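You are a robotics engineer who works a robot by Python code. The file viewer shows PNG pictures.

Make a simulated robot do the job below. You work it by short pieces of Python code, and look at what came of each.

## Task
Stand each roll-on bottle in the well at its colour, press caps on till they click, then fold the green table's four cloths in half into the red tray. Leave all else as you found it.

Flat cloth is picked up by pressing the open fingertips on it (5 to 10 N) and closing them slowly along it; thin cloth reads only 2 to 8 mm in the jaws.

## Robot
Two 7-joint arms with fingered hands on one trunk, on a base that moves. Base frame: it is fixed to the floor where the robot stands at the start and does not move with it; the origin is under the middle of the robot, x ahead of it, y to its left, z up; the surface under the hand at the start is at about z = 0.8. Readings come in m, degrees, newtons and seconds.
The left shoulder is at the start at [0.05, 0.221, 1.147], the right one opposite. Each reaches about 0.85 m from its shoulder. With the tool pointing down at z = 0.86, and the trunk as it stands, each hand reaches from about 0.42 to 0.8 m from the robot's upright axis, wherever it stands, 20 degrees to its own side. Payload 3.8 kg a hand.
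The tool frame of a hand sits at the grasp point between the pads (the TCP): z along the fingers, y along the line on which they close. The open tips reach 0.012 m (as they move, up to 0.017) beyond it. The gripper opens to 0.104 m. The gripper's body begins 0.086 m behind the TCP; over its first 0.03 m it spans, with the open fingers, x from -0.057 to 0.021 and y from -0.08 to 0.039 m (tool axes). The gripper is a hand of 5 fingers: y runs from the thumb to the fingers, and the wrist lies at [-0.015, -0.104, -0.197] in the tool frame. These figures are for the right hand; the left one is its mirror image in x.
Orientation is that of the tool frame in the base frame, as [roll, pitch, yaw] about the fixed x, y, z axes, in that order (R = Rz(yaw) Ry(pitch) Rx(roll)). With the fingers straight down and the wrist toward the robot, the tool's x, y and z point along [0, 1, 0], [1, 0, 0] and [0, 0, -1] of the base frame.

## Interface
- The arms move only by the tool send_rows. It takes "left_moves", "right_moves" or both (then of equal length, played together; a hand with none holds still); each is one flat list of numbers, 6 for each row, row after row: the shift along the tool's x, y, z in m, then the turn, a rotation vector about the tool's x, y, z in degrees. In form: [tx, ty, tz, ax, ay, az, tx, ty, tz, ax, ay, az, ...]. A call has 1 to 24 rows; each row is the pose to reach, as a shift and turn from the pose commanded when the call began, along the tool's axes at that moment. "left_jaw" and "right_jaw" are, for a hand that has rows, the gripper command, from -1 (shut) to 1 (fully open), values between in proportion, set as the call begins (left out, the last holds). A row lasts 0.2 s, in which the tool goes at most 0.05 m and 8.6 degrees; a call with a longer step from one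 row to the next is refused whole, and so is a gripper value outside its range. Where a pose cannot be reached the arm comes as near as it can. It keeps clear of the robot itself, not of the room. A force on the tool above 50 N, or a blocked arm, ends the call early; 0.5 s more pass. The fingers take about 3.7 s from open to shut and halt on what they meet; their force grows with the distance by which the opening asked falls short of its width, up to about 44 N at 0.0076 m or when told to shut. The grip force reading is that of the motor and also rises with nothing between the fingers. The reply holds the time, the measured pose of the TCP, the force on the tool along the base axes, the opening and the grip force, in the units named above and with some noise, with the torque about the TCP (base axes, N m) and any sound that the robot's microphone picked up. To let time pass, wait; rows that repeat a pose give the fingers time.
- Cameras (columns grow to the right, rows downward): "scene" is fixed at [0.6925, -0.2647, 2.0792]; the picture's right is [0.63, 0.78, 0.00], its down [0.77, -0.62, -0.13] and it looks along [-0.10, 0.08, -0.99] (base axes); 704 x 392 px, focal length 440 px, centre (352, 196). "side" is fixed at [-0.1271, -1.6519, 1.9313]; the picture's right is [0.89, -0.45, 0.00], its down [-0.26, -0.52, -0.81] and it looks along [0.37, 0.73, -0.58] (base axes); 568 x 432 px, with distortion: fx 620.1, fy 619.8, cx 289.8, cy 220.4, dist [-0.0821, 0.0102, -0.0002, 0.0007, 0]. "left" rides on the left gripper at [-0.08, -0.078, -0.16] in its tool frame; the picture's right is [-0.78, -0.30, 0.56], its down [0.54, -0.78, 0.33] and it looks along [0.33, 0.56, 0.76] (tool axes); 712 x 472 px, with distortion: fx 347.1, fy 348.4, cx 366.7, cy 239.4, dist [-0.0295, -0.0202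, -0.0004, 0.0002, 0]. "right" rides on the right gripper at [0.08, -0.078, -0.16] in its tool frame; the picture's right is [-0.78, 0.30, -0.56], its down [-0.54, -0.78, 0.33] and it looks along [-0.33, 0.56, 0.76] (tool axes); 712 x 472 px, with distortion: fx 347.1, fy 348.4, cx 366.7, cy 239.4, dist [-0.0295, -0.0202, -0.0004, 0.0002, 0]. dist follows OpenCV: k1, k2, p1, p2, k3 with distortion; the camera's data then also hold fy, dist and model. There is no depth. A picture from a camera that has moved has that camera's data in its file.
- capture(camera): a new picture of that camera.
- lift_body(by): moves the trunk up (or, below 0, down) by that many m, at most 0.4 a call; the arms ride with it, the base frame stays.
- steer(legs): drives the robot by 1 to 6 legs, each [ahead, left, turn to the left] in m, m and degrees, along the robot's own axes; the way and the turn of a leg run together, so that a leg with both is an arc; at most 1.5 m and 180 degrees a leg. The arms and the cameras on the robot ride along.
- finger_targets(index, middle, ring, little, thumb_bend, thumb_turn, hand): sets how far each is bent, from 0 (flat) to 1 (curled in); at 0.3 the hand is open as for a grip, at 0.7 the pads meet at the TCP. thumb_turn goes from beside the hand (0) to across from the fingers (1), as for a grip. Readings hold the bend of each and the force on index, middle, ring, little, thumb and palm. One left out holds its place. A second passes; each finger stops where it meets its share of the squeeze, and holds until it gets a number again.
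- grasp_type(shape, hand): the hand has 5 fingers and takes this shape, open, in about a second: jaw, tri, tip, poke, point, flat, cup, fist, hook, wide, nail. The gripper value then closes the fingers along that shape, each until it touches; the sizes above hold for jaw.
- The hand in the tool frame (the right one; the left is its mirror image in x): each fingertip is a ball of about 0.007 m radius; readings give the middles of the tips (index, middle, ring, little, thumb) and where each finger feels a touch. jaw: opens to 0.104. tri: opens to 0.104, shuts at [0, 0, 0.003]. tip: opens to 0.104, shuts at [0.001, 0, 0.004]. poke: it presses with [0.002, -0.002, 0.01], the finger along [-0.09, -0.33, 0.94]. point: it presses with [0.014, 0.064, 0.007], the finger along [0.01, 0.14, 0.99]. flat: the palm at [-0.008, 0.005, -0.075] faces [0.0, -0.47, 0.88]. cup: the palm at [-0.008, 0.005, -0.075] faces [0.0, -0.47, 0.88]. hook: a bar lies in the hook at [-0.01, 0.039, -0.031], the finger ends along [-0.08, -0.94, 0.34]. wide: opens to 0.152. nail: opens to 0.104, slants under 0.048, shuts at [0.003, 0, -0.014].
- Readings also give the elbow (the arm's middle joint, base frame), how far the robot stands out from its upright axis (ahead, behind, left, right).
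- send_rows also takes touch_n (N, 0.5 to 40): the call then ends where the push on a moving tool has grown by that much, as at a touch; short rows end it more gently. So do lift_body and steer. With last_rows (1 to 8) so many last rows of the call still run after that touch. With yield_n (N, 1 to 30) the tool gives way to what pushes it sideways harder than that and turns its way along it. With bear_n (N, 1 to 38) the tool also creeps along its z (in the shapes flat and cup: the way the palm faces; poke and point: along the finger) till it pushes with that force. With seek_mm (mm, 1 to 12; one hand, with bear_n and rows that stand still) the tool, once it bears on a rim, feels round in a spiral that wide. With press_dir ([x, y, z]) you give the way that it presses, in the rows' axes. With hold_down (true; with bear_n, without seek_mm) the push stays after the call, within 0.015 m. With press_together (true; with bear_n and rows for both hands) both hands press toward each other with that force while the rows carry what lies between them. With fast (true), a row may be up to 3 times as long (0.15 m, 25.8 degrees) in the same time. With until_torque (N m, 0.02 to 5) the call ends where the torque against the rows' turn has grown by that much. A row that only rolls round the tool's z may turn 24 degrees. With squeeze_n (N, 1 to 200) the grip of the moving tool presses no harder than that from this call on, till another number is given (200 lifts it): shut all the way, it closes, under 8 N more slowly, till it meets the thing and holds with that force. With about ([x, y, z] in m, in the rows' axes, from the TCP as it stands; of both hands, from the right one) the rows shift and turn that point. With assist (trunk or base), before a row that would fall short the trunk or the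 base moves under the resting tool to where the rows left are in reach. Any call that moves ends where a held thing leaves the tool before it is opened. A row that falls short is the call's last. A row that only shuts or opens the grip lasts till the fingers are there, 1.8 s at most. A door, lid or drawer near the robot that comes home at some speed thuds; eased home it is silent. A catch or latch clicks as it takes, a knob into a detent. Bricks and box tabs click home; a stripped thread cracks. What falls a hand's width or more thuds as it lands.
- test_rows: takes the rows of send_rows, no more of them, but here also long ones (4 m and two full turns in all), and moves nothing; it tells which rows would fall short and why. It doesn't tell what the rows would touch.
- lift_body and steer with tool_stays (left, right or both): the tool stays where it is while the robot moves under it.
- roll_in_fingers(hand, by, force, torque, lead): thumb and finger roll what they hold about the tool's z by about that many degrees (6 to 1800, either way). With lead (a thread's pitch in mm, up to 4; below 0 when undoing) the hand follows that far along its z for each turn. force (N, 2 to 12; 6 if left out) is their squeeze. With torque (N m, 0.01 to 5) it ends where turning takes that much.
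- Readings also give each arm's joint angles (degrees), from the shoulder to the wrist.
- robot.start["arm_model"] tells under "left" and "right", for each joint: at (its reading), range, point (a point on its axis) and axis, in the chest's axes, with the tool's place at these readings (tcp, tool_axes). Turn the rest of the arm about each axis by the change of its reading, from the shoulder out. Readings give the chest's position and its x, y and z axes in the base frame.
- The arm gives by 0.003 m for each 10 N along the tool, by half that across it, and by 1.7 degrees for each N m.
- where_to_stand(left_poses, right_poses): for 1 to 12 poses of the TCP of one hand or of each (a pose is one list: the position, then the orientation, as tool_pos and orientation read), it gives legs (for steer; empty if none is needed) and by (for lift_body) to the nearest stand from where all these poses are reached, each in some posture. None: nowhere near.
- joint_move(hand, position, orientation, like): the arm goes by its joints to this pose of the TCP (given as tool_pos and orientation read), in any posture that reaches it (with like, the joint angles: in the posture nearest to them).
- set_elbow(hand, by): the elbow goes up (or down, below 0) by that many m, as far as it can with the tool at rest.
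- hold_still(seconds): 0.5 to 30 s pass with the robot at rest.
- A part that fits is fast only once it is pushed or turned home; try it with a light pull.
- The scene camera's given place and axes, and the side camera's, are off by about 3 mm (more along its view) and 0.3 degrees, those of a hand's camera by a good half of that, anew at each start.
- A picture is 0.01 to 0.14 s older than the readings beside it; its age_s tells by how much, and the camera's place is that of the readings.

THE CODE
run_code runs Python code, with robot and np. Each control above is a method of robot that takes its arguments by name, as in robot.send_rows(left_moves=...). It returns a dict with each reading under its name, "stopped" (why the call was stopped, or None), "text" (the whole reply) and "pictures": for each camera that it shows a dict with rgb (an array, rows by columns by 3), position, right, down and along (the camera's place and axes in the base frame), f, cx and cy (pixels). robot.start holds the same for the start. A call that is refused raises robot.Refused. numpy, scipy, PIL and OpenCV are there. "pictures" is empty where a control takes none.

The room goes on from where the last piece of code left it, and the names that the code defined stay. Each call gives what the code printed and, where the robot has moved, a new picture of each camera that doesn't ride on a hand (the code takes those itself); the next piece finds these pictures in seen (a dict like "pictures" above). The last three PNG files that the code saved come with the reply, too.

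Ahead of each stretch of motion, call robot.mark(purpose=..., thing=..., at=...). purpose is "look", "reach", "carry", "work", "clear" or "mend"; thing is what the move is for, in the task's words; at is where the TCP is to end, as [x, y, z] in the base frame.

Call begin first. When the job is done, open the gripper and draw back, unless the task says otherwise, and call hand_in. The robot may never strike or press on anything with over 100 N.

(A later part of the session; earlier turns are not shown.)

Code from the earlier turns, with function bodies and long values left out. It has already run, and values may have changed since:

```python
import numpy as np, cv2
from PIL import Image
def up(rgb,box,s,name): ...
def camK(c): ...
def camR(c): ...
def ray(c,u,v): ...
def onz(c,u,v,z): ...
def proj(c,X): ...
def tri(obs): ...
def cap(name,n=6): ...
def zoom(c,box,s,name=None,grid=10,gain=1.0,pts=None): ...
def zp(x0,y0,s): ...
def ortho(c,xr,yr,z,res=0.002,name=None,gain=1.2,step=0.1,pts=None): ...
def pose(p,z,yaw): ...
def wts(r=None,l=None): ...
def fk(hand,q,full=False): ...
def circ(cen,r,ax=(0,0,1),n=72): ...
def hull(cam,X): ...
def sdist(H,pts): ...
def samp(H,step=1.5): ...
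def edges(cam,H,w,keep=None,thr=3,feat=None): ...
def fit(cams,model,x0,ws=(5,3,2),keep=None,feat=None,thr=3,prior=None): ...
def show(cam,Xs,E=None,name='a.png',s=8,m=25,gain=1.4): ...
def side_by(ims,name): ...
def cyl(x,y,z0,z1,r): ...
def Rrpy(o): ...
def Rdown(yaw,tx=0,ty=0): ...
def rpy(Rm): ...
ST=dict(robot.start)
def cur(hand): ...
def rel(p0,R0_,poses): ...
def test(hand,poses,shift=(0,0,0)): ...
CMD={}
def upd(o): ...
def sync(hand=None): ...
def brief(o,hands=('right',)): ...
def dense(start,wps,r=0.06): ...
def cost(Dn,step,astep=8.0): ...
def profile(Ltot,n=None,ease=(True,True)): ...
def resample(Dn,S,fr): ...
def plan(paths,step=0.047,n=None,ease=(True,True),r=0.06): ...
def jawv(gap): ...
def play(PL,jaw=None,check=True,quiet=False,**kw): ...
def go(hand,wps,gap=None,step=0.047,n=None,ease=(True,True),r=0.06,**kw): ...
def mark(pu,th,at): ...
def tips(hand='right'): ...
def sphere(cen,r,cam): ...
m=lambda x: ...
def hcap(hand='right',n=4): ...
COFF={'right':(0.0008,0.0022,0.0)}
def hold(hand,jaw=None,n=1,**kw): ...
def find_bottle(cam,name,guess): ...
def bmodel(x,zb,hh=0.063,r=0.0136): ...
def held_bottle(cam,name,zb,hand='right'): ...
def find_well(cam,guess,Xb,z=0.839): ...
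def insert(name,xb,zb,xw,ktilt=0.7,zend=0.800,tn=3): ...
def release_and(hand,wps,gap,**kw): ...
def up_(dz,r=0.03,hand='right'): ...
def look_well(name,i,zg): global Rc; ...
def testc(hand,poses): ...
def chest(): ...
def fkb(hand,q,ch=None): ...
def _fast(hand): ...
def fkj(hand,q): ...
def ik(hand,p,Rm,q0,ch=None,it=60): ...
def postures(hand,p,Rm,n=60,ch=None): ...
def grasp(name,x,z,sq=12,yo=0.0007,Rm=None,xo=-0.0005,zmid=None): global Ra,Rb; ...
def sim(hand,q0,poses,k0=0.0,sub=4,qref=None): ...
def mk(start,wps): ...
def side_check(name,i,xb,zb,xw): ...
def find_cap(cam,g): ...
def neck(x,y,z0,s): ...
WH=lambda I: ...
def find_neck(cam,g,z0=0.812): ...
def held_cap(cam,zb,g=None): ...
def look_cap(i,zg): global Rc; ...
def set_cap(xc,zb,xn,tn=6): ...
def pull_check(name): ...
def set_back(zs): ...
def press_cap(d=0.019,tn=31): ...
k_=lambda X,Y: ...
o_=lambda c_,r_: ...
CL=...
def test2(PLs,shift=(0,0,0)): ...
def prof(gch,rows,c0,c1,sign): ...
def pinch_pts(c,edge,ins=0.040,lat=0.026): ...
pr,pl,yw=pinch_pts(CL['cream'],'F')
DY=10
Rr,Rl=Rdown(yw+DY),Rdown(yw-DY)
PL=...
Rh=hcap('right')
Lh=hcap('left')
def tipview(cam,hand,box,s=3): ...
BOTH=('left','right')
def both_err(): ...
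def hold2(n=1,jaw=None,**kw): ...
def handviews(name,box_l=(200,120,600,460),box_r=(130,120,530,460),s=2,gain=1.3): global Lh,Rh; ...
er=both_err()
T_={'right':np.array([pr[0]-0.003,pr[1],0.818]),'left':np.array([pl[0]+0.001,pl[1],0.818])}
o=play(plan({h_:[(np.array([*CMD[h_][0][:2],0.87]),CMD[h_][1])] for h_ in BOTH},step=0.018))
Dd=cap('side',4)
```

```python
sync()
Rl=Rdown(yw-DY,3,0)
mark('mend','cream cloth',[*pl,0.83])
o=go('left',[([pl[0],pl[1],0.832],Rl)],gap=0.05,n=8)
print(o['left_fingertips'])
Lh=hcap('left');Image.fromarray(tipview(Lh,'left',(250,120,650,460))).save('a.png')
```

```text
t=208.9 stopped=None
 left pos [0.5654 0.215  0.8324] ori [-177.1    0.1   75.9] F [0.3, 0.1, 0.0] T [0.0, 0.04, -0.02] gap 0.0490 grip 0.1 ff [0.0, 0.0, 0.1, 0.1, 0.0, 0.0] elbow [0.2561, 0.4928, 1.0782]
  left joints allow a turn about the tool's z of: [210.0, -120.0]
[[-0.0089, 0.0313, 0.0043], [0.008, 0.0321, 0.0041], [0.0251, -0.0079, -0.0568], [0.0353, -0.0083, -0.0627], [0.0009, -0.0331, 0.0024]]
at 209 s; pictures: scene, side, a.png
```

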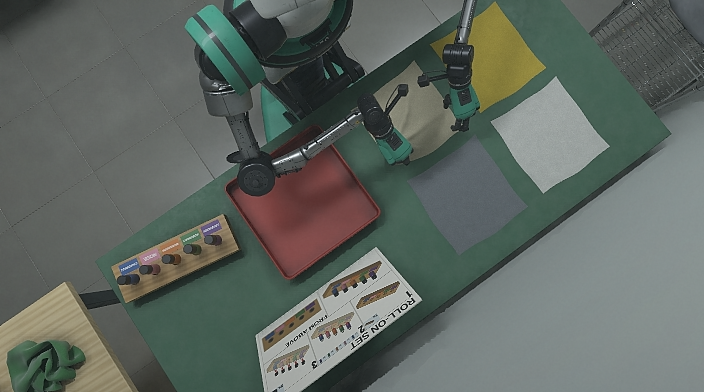

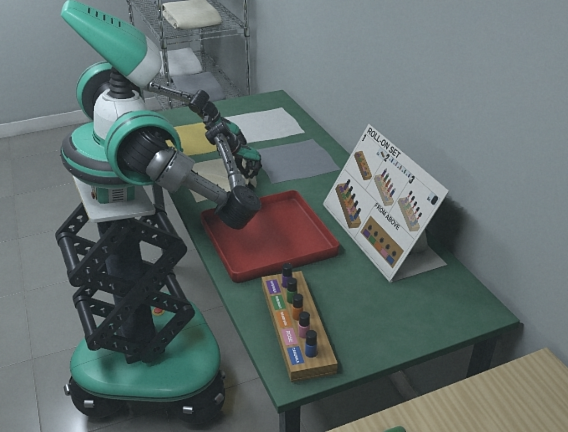

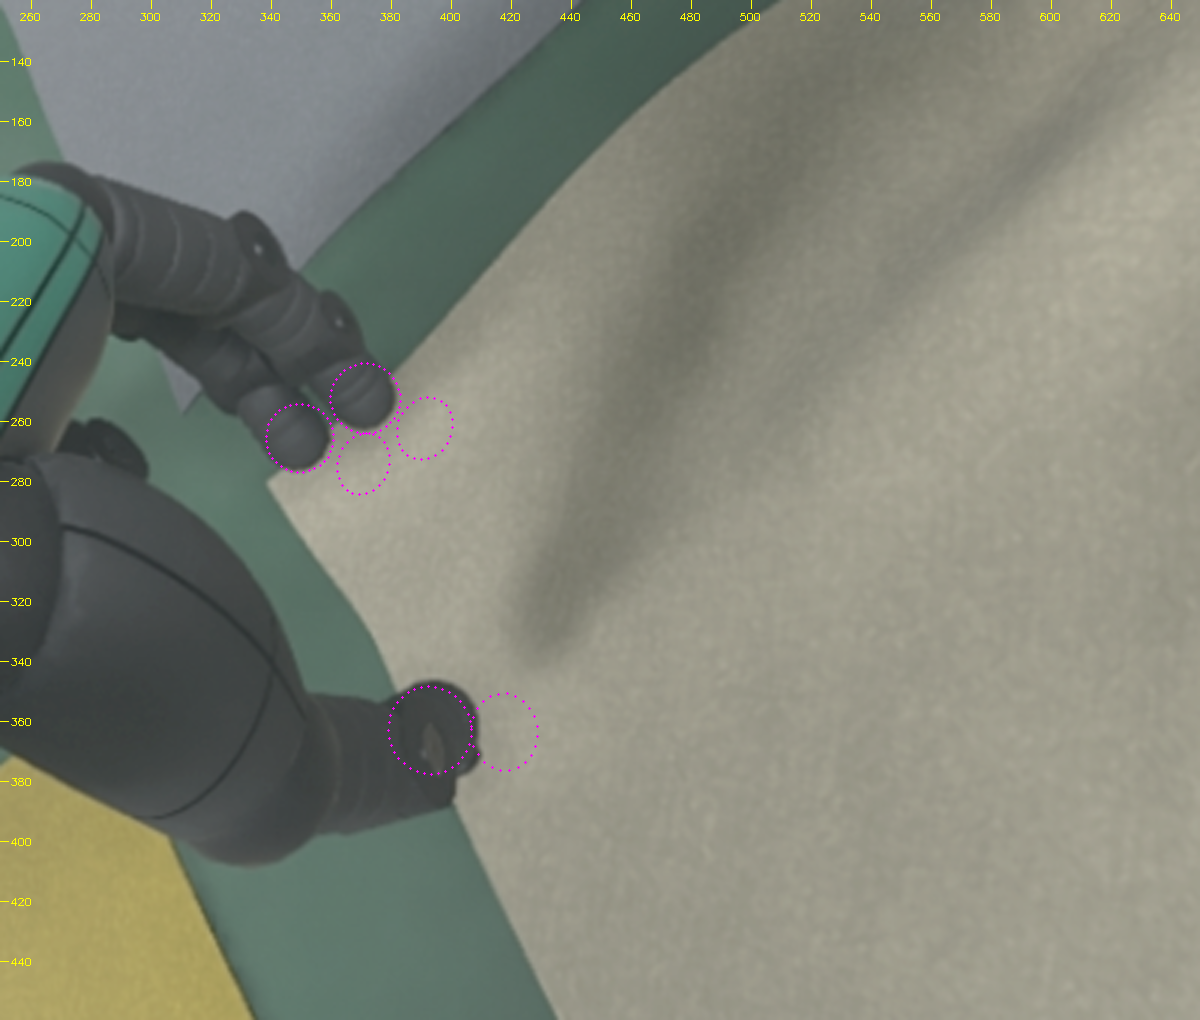

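```python
p,Rm=CMD['left']
o=go('left',[([p[0]+0.002,p[1]-0.006,0.816],Rm)],n=2,quiet=True)
o=hold('left',n=4,bear_n=7)
def cop(hand):
    F=np.array(ST[hand+'_force']);T=np.array(ST[hand+'_torque']);Rm=cur(hand)[1]
    r=np.array([-(T[1]+0.01*F[0])/F[2],(T[0]-0.01*F[1])/F[2],0]); return (Rm.T@r)[:2]
print(cop('left'),o['left_fingertips'])
```

```text
t=211.5 stopped=None
 left pos [0.5685 0.2091 0.8132] ori [-177.8    0.1   75.9] F [0.4, 1.1, 8.4] T [-0.06, -0.16, 0.01] gap 0.0493 grip 0.1 ff [0.1, 0.0, 0.0, 0.1, 0.1, 0.0] elbow [0.2601, 0.488, 1.0661]
  left joints allow a turn about the tool's z of: [210.0, -120.0]
[-0.0037  0.0201] [[-0.0089, 0.0313, 0.0037], [0.0097, 0.0305, 0.0038], [0.0251, -0.0079, -0.0568], [0.0353, -0.0083, -0.0627], [0.0009, -0.0331, 0.0024]]
at 212 s; pictures: scene, side
```

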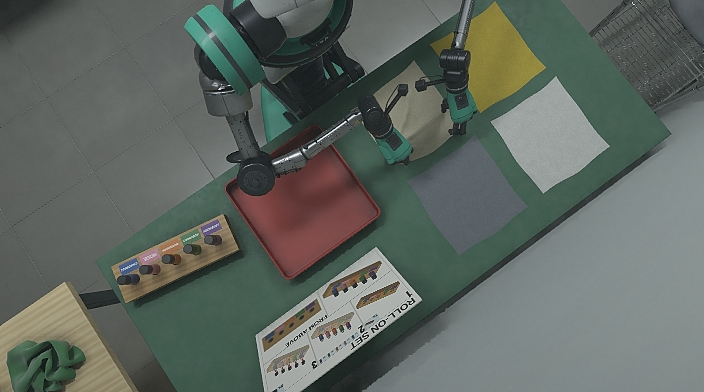

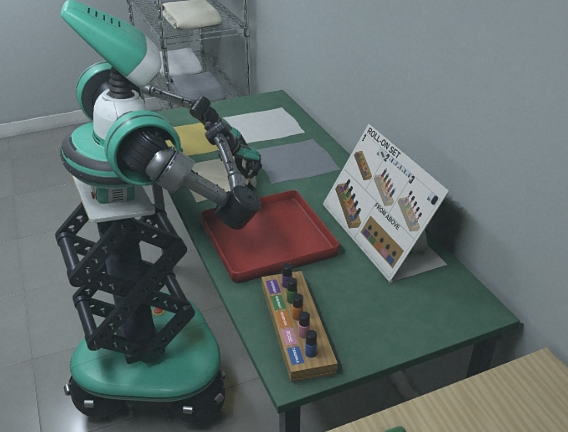

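```python
p,Rm=CMD['left']
o=play({'left':[(p,Rdown(yw-DY,1.8,0))]*2},check=False,bear_n=7);print(cop('left'))
o=hold('left',-1,n=4,bear_n=7,squeeze_n=15);print(cop('left'),o['left_fingertips'])
handviews('a.png')
p,Rm=CMD['left']
o=go('left',[([p[0],p[1],0.84],Rm)],step=0.01)
handviews('b.png')
```

```text
t=212.4 stopped=None
 left pos [0.5683 0.2093 0.8135] ori [-177.9    0.    75.8] F [-0.5, 0.3, 7.5] T [-0.03, -0.13, -0.03] gap 0.0490 grip 0.0 ff [0.0, 0.2, 0.0, 0.1, 0.1, 0.0] elbow [0.2599, 0.4881, 1.0669]
  left joints allow a turn about the tool's z of: [210.0, -120.0]
[0.0001 0.0185]
t=217.9 stopped=None
 left pos [0.5699 0.2092 0.8133] ori [-177.9   -0.1   75.9] F [3.1, 0.4, 5.3] T [-0.1, -0.11, 0.01] gap 0.0027 grip 15.0 ff [0.0, 0.1, 0.1, 0.0, 0.0, 0.0] elbow [0.2611, 0.488, 1.0657]
  left joints allow a turn about the tool's z of: [210.0, -120.0]
[-0.0154  0.0192] [[-0.0082, 0.0197, 0.0034], [0.0085, 0.007, 0.0047], [0.0247, -0.0066, -0.0554], [0.0353, -0.0083, -0.0627], [-0.0008, -0.0007, 0.0039]]
t=219.4 stopped=None
 left pos [0.5676 0.2101 0.8364] ori [-177.3   -0.1   75.9] F [0.2, -0.1, -0.2] T [0.01, 0.02, -0.02] gap 0.0027 grip 0.0 ff [0.0, 0.1, 0.0, 0.0, 0.0, 0.1] elbow [0.26, 0.491, 1.074]
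  left joints allow a turn about the tool's z of: [210.0, -120.0]
at 219 s; pictures: scene, side, a.png, b.png
```

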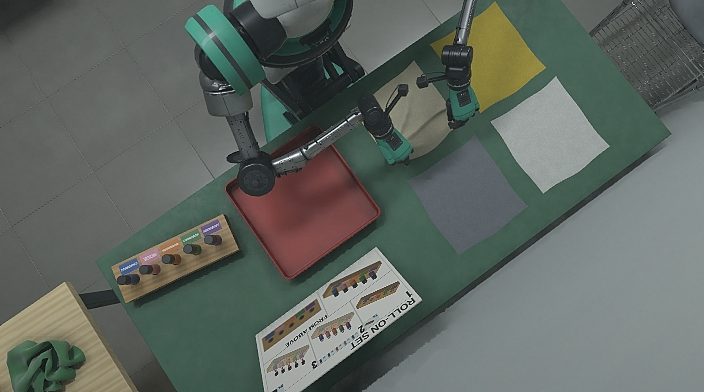

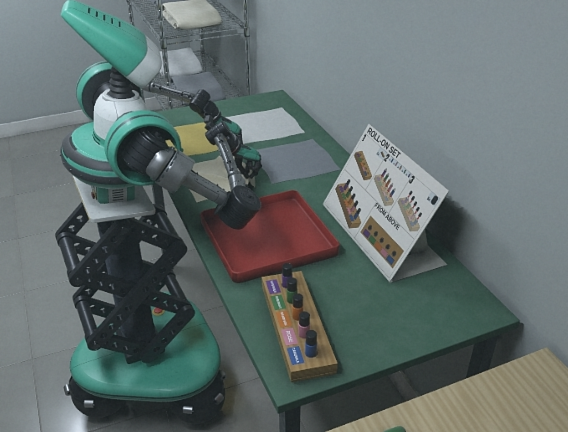

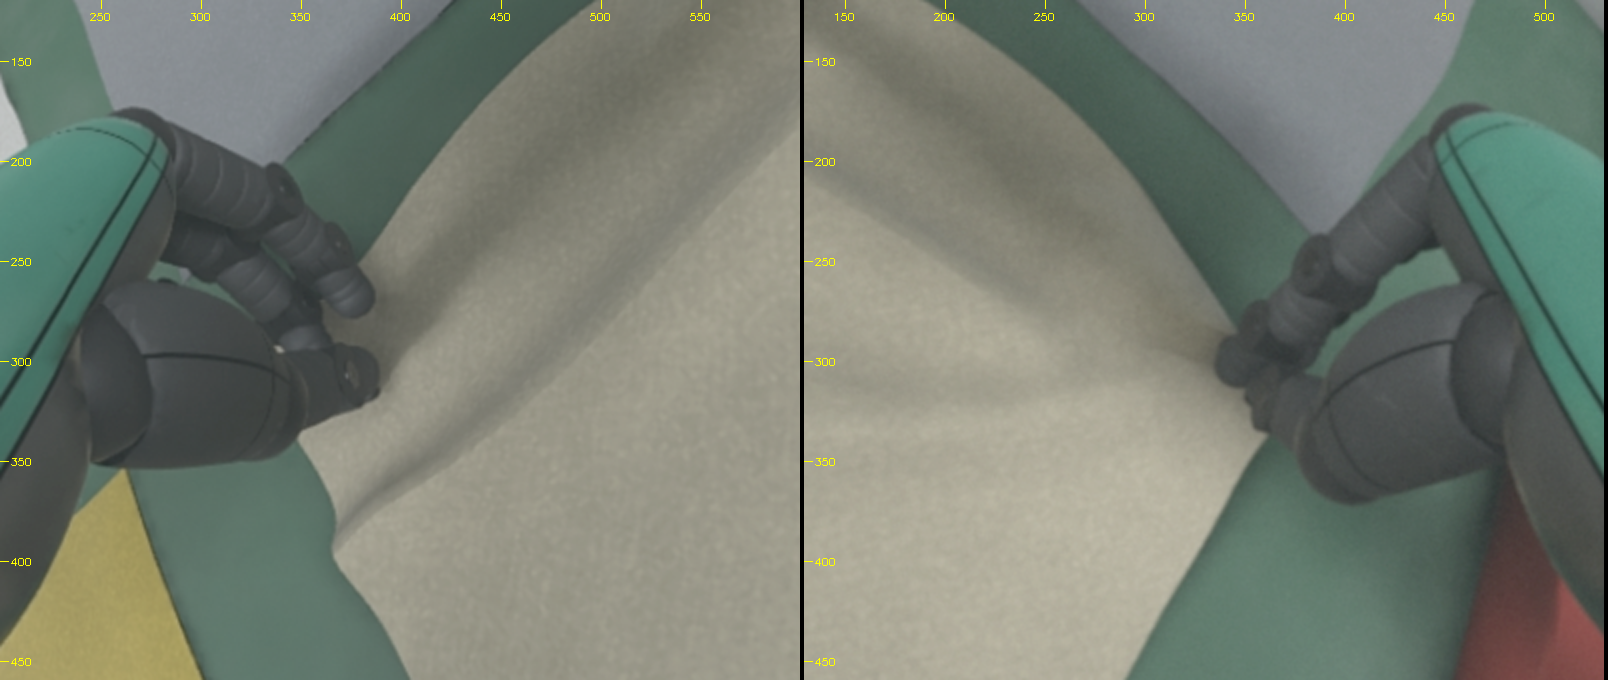

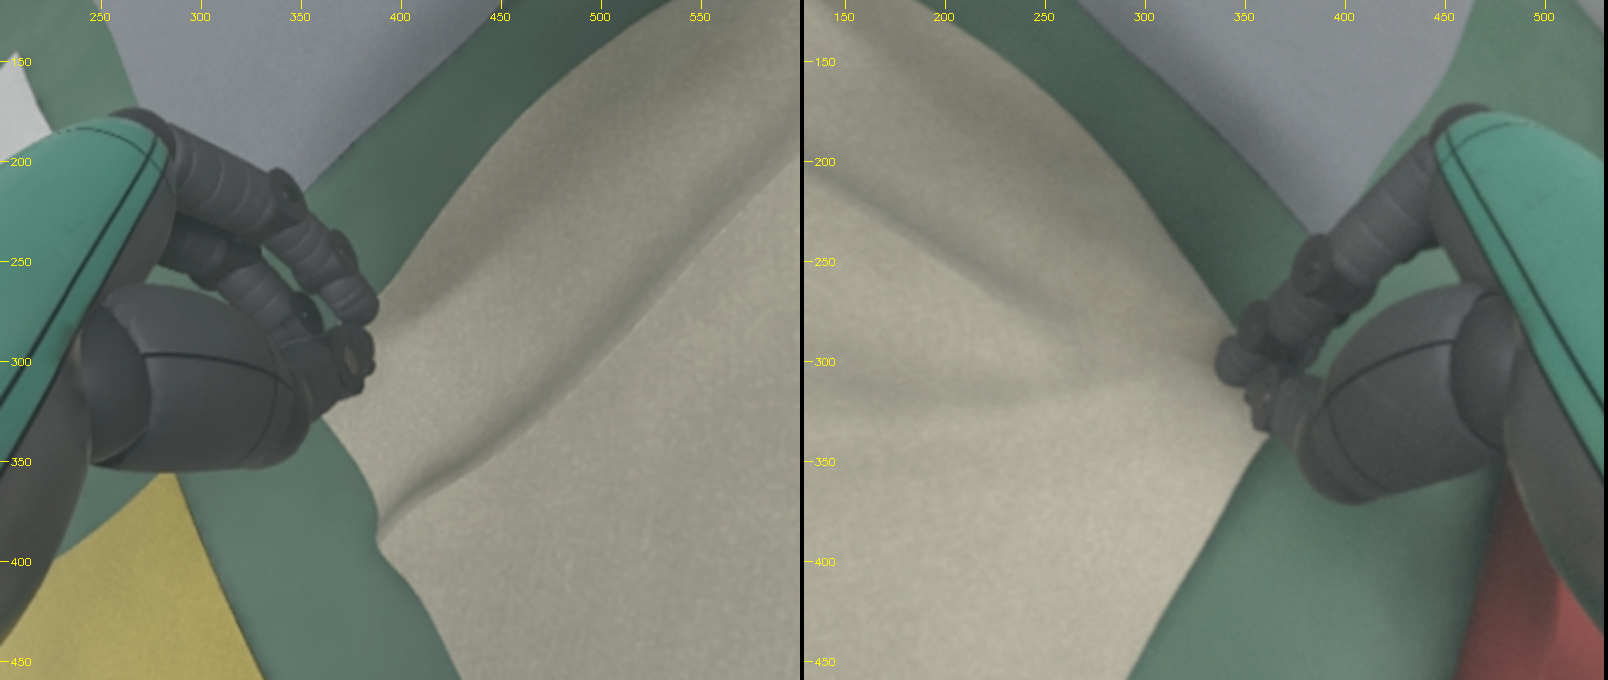

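```python
o=upd(robot.grasp_type(shape='jaw',hand='left'));brief(o,BOTH);print(o['left_fingertips'])
Lh=hcap('left');Sd=cap('scene',4)
Image.fromarray(tipview(Lh,'left',(250,120,650,470))).save('a.png')
ortho(Lh,(0.42,0.65),(0.05,0.28),0.802,0.00025,'b.png',step=0.02)
```

```text
t=220.3 stopped=None
 left pos [0.5677 0.21   0.8363] ori [-177.3   -0.1   75.8] F [0.2, -0.1, -0.3] T [0.01, 0.01, -0.02] gap 0.0975 grip 0.0 ff [0.1, 0.0, 0.1, 0.0, 0.0, 0.0] elbow [0.26, 0.491, 1.074]
 right pos [0.5478 0.0171 0.8393] ori [180.   -0.2  95.8] F [0.0, 0.2, -0.3] T [-0.01, -0.01, 0.0] gap 0.0043 grip 15.0 ff [0.0, 0.0, 0.0, 0.0, 0.1, 0.0] elbow [0.3801, -0.3252, 0.9711]
[[-0.0057, 0.0563, 0.0036], [0.0108, 0.0569, 0.0041], [0.0267, 0.0533, 0.0022], [0.0435, 0.0477, -0.0136], [-0.0002, -0.0575, 0.0036]]
at 221 s; pictures: scene, side, a.png, b.png
```

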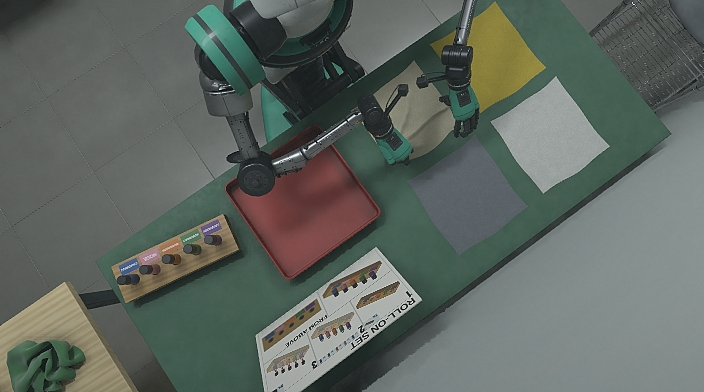

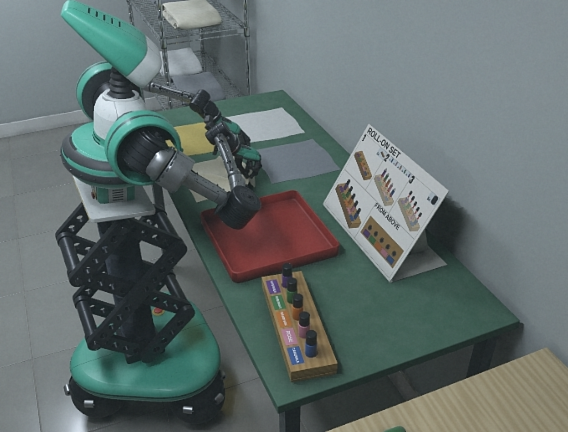

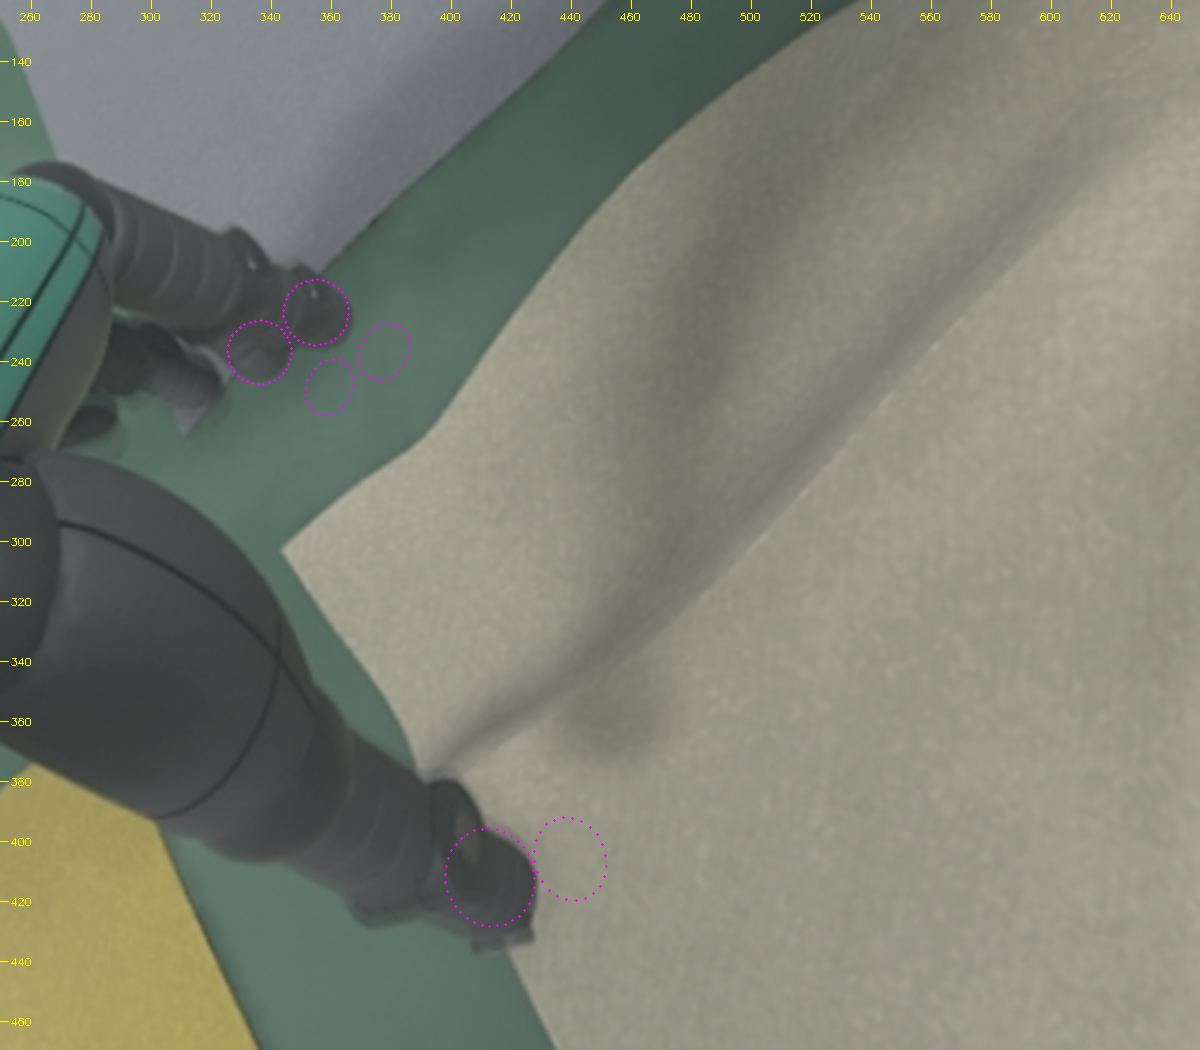

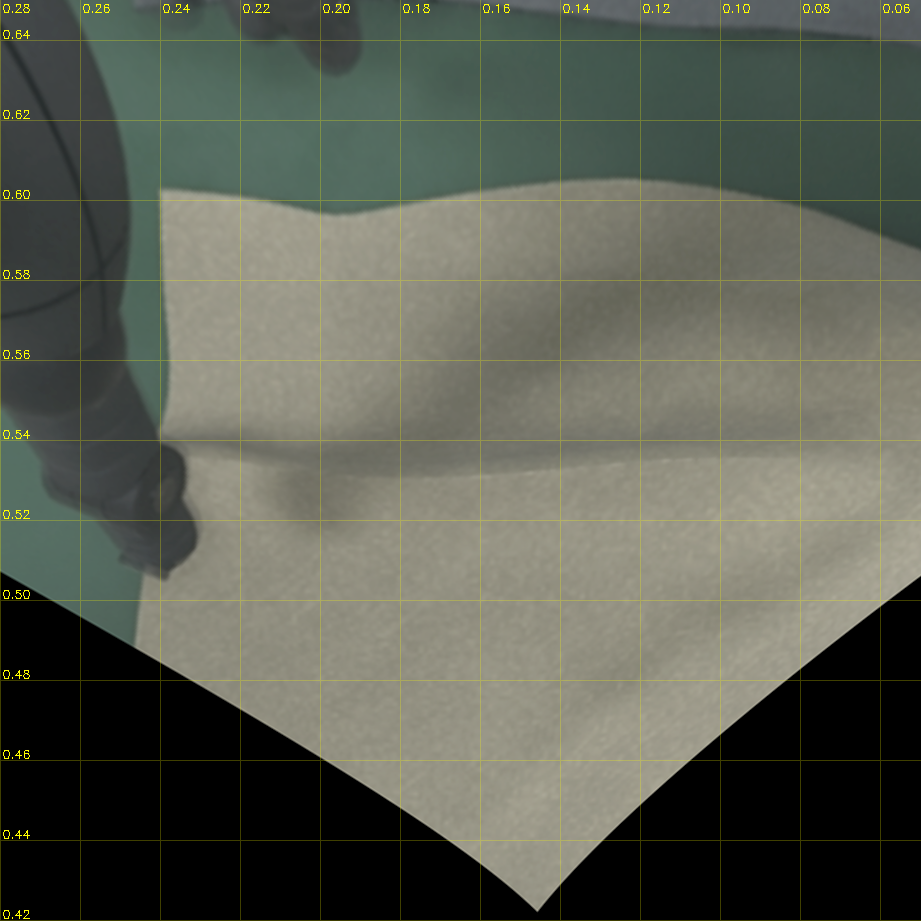

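```python
Rl=Rdown(yw-DY,1.2,0)
mark('mend','cream cloth',[0.550,0.208,0.812])
o=go('left',[([0.550,0.208,0.826],Rl,0.003),([0.550,0.208,0.817],Rl)],gap=0.062,n=6,squeeze_n=200);print(o['left_fingertips'])
o=hold('left',n=4,bear_n=6);print(cop('left'),o['left_fingertips'])
La=hcap('left',3)
o=hold('left',-1,n=4,bear_n=6);print(cop('left'),o['left_fingertips'])
Lb=hcap('left',3)
side_by([zoom(La,(250,150,550,460),3,gain=1.3,grid=50),zoom(Lb,(250,150,550,460),3,gain=1.3,grid=50)],'a.png')
```

```text
t=223.8 stopped=None
 left pos [0.5476 0.2084 0.8133] ori [-178.4    0.2   75.4] F [0.3, 0.8, 2.2] T [-0.05, 0.0, -0.03] gap 0.0635 grip 0.1 ff [0.0, 0.0, 0.0, 0.0, 0.1, 0.0] elbow [0.246, 0.495, 1.0749]
  left joints allow a turn about the tool's z of: [210.0, -120.0]
[[-0.0063, 0.0389, 0.0043], [0.0111, 0.0375, 0.0036], [0.0279, 0.0386, 0.0011], [0.0407, 0.037, -0.0107], [-0.0003, -0.039, 0.003]]
t=225.1 stopped=None
 left pos [0.5477 0.2083 0.8128] ori [-178.7   -0.2   75.7] F [0.5, 1.9, 6.5] T [-0.04, -0.22, 0.04] gap 0.0633 grip 0.0 ff [0.0, 0.0, 0.0, 0.0, 0.1, 0.0] elbow [0.247, 0.495, 1.0739]
  left joints allow a turn about the tool's z of: [210.0, -120.0]
[-0.0006  0.0343] [[-0.0063, 0.0389, 0.0043], [0.0111, 0.0375, 0.0036], [0.0279, 0.0386, 0.0011], [0.0409, 0.0339, -0.0098], [-0.0003, -0.039, 0.003]]
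t=228.8 stopped=stopped in row 3 (left hand): the held thing left the tool; the commanded pose is now the measured one
 left pos [0.5481 0.2077 0.8124] ori [-178.4   -0.1   75.5] F [1.9, -0.6, 4.4] T [-0.02, -0.06, -0.05] gap 0.0010 grip 0.0 ff [0.0, 0.1, 0.0, 0.0, 0.1, 0.1] elbow [0.2471, 0.494, 1.074]
  left joints allow a turn about the tool's z of: [210.0, -120.0]
[-0.0007  0.0098] [[-0.0061, -0.0025, 0.0021], [0.0108, 0.0212, 0.004], [0.0281, 0.0054, -0.0008], [0.043, 0.0089, -0.0127], [0.0048, 0.0031, 0.001]]
at 229 s; pictures: scene, side, a.png
```

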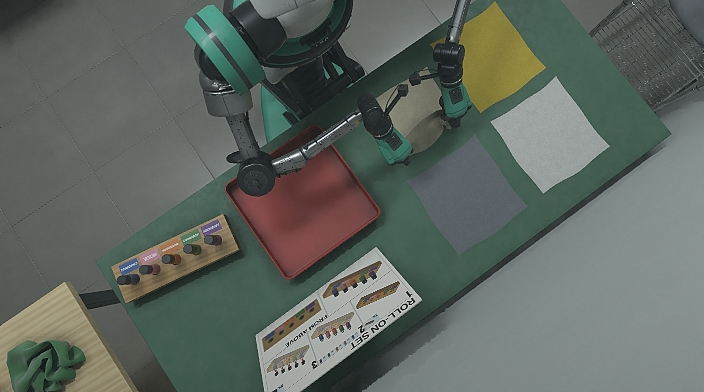

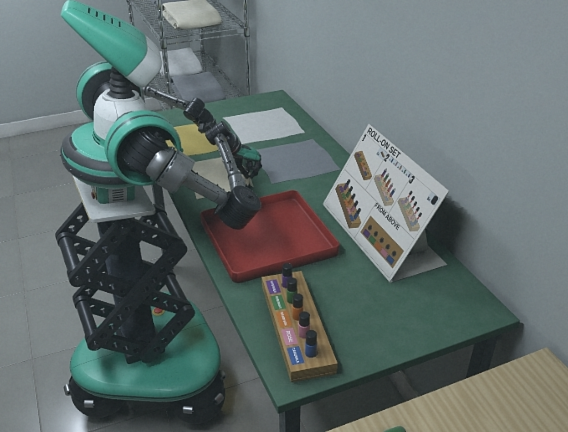

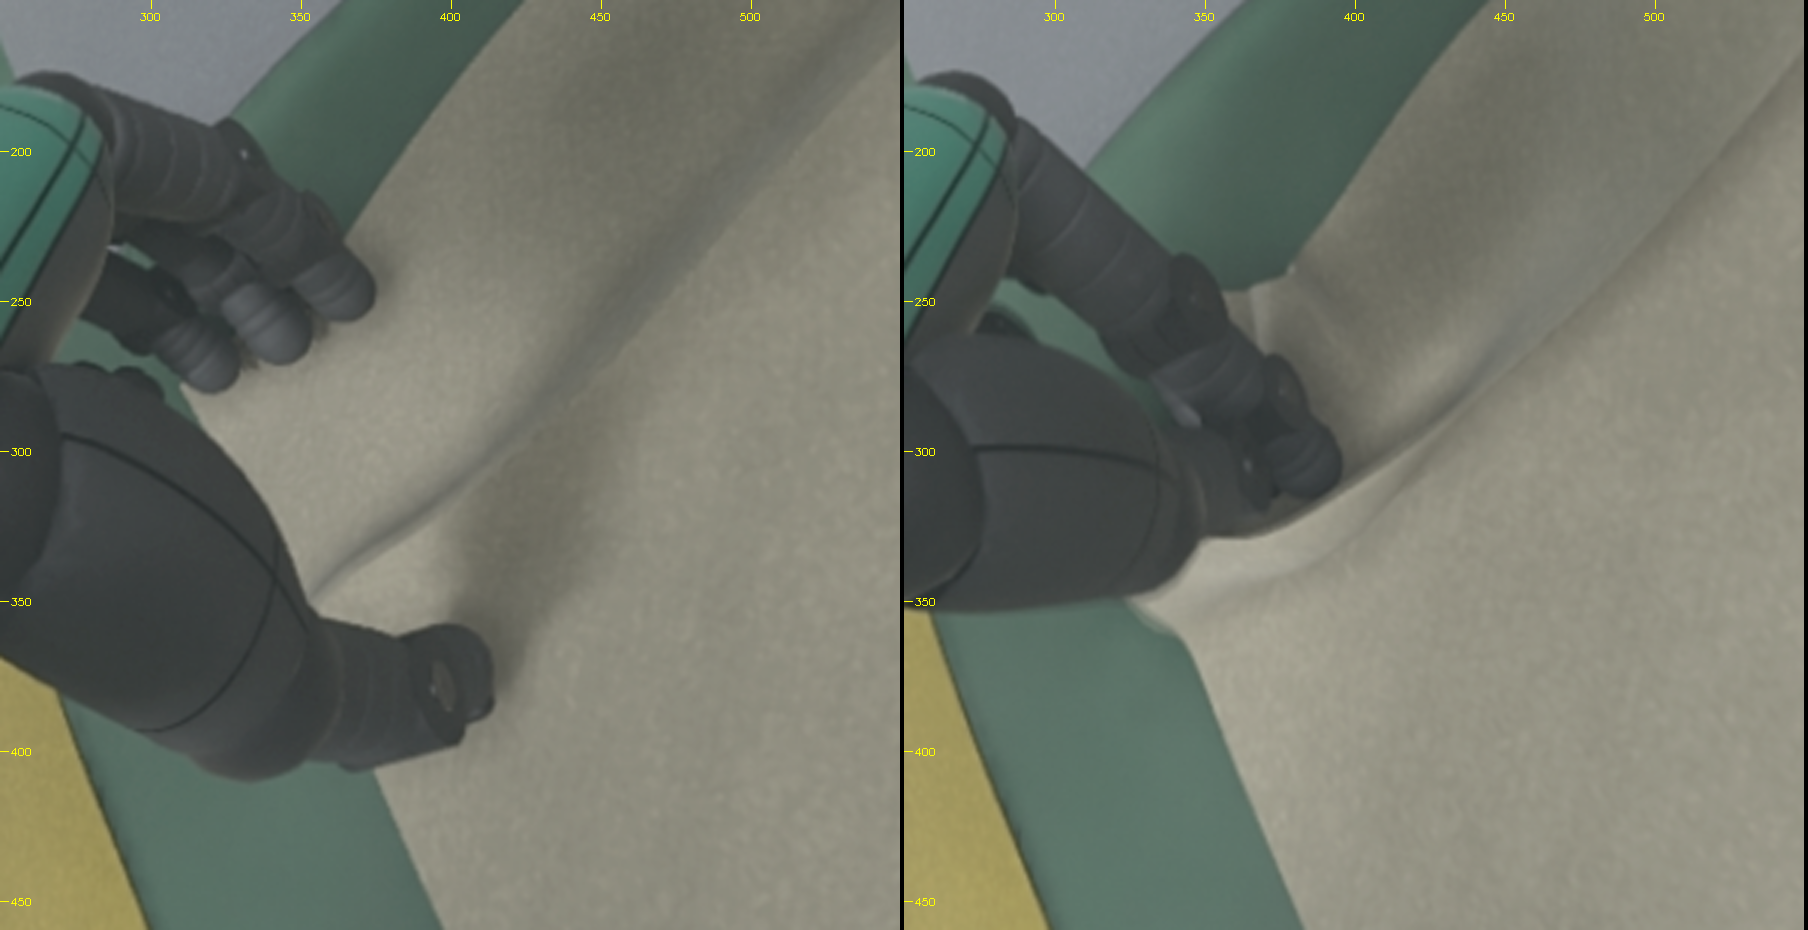

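```python
sync('left');p,Rm=CMD['left']
o=go('left',[([p[0]-0.004,p[1],0.842],Rdown(yw-DY,0.3,0))],step=0.012,quiet=True)
o=hold('left',jawv(0.055));print(o['left_fingertips'])
Lh=hcap('left');Rh=hcap('right');Sd=cap('scene',4)
Image.fromarray(tipview(Lh,'left',(250,120,650,470))).save('a.png')
side_by([ortho(Lh,(0.42,0.65),(0.05,0.28),0.802,0.0003,None,step=0.02),ortho(Sd,(0.3,0.66),(-0.06,0.3),0.802,0.00047,None,step=0.05)],'b.png')
```

```text
t=232.4 stopped=None
 left pos [0.5429 0.2085 0.84  ] ori [-179.3   -0.1   75.6] F [0.0, 0.1, -0.2] T [-0.02, -0.01, -0.01] gap 0.0568 grip 0.0 ff [0.0, 0.0, 0.0, 0.0, 0.0, 0.0] elbow [0.2412, 0.4991, 1.087]
  left joints allow a turn about the tool's z of: [220.0, -120.0]
[[-0.0051, 0.0352, 0.0041], [0.0111, 0.035, 0.0034], [0.0279, 0.0353, -0.0004], [0.0434, 0.0369, -0.0129], [0.0013, -0.0356, 0.0038]]
at 232 s; pictures: scene, side, a.png, b.png
```

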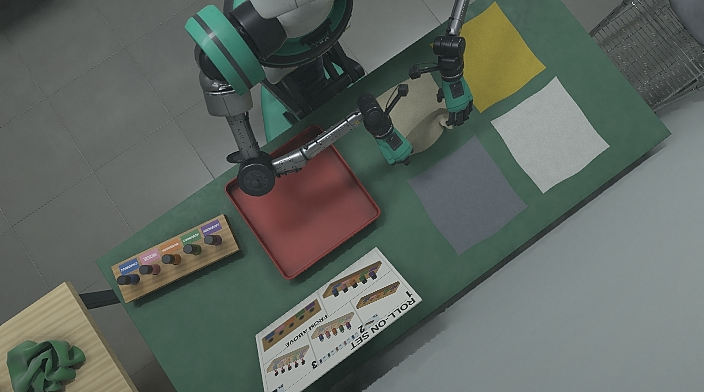

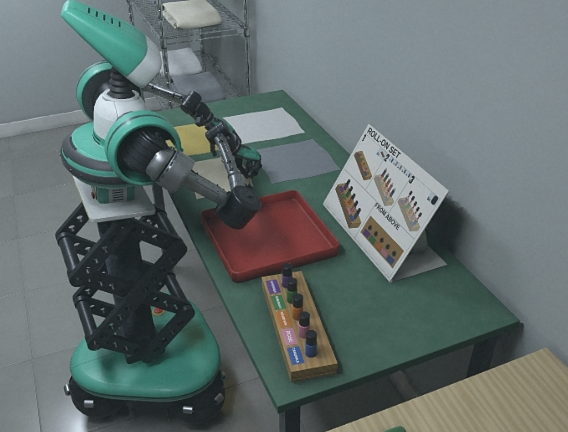

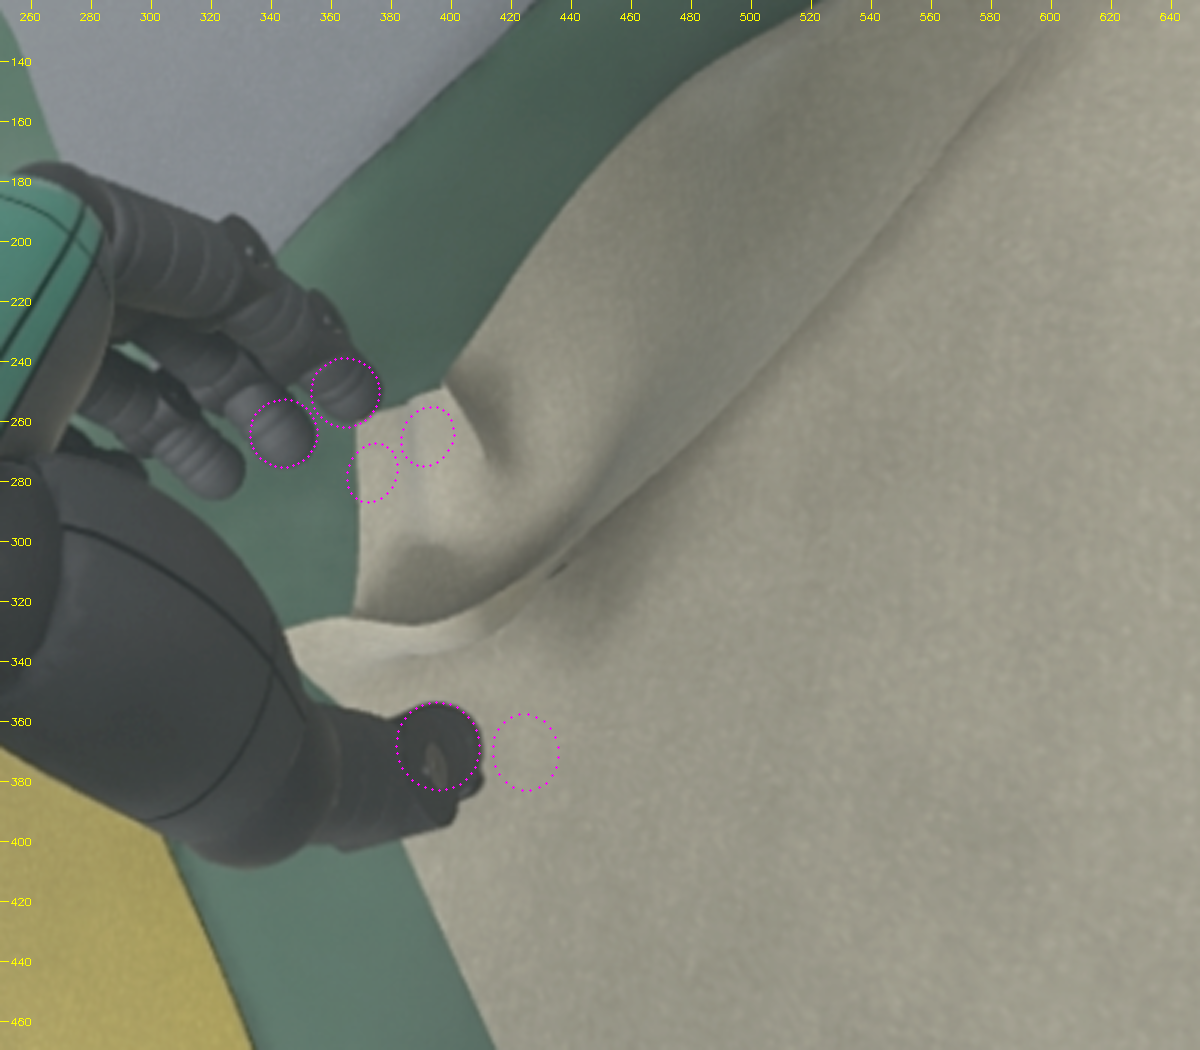

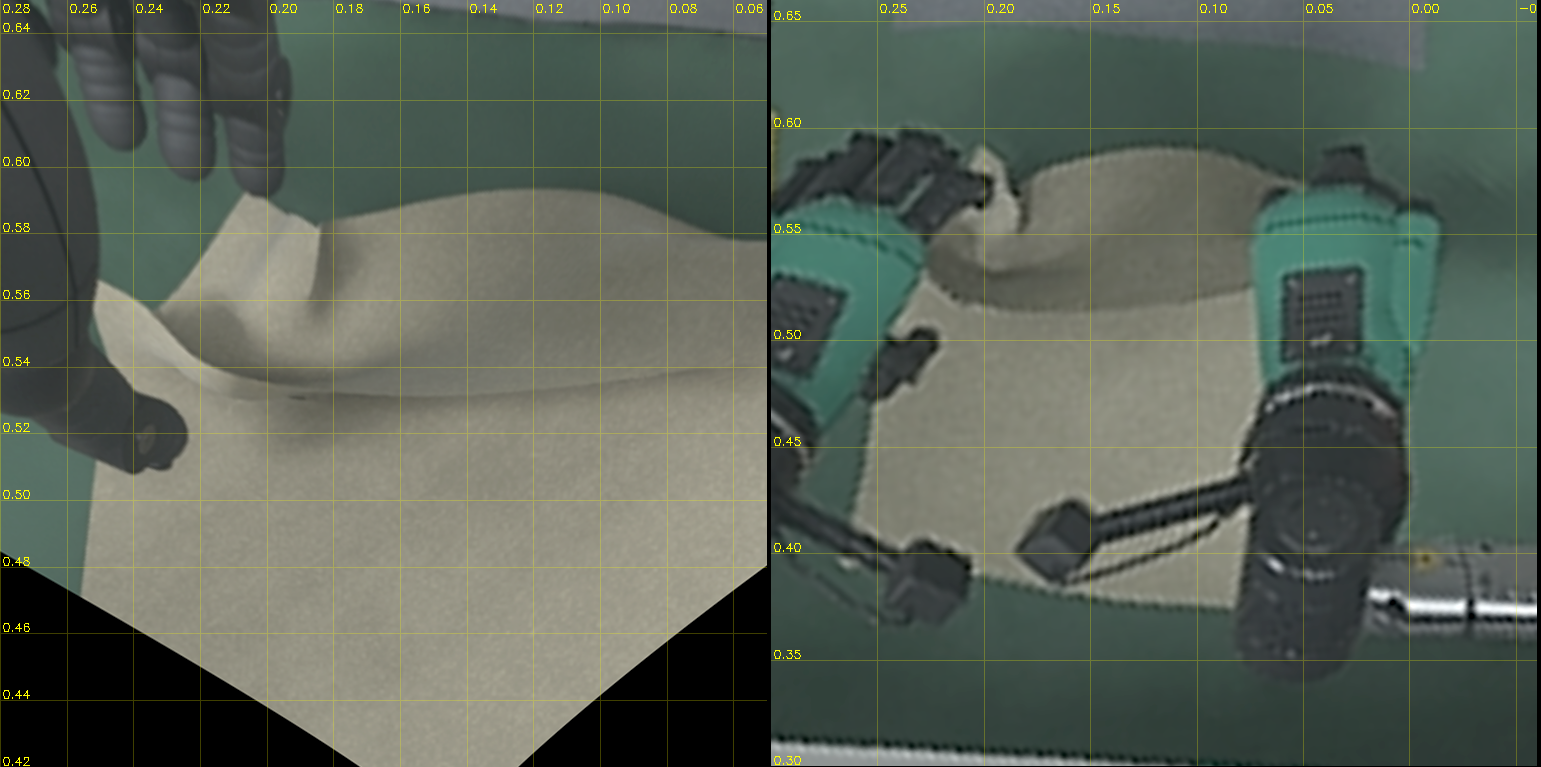

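```python
zoom(Rh,(0,0,712,472),2,'a.png',grid=50,gain=1.3)
ims=[]
for z in (0.82,0.83,0.84):
    ims.append(np.vstack([ortho(c_,(0.47,0.61),(0.12,0.27),z,0.0003,None,step=0.02) for c_ in (Lh,Sd,Rh)]))
side_by(ims,'b.png')
```

```text
at 232 s; pictures: a.png, b.png
```

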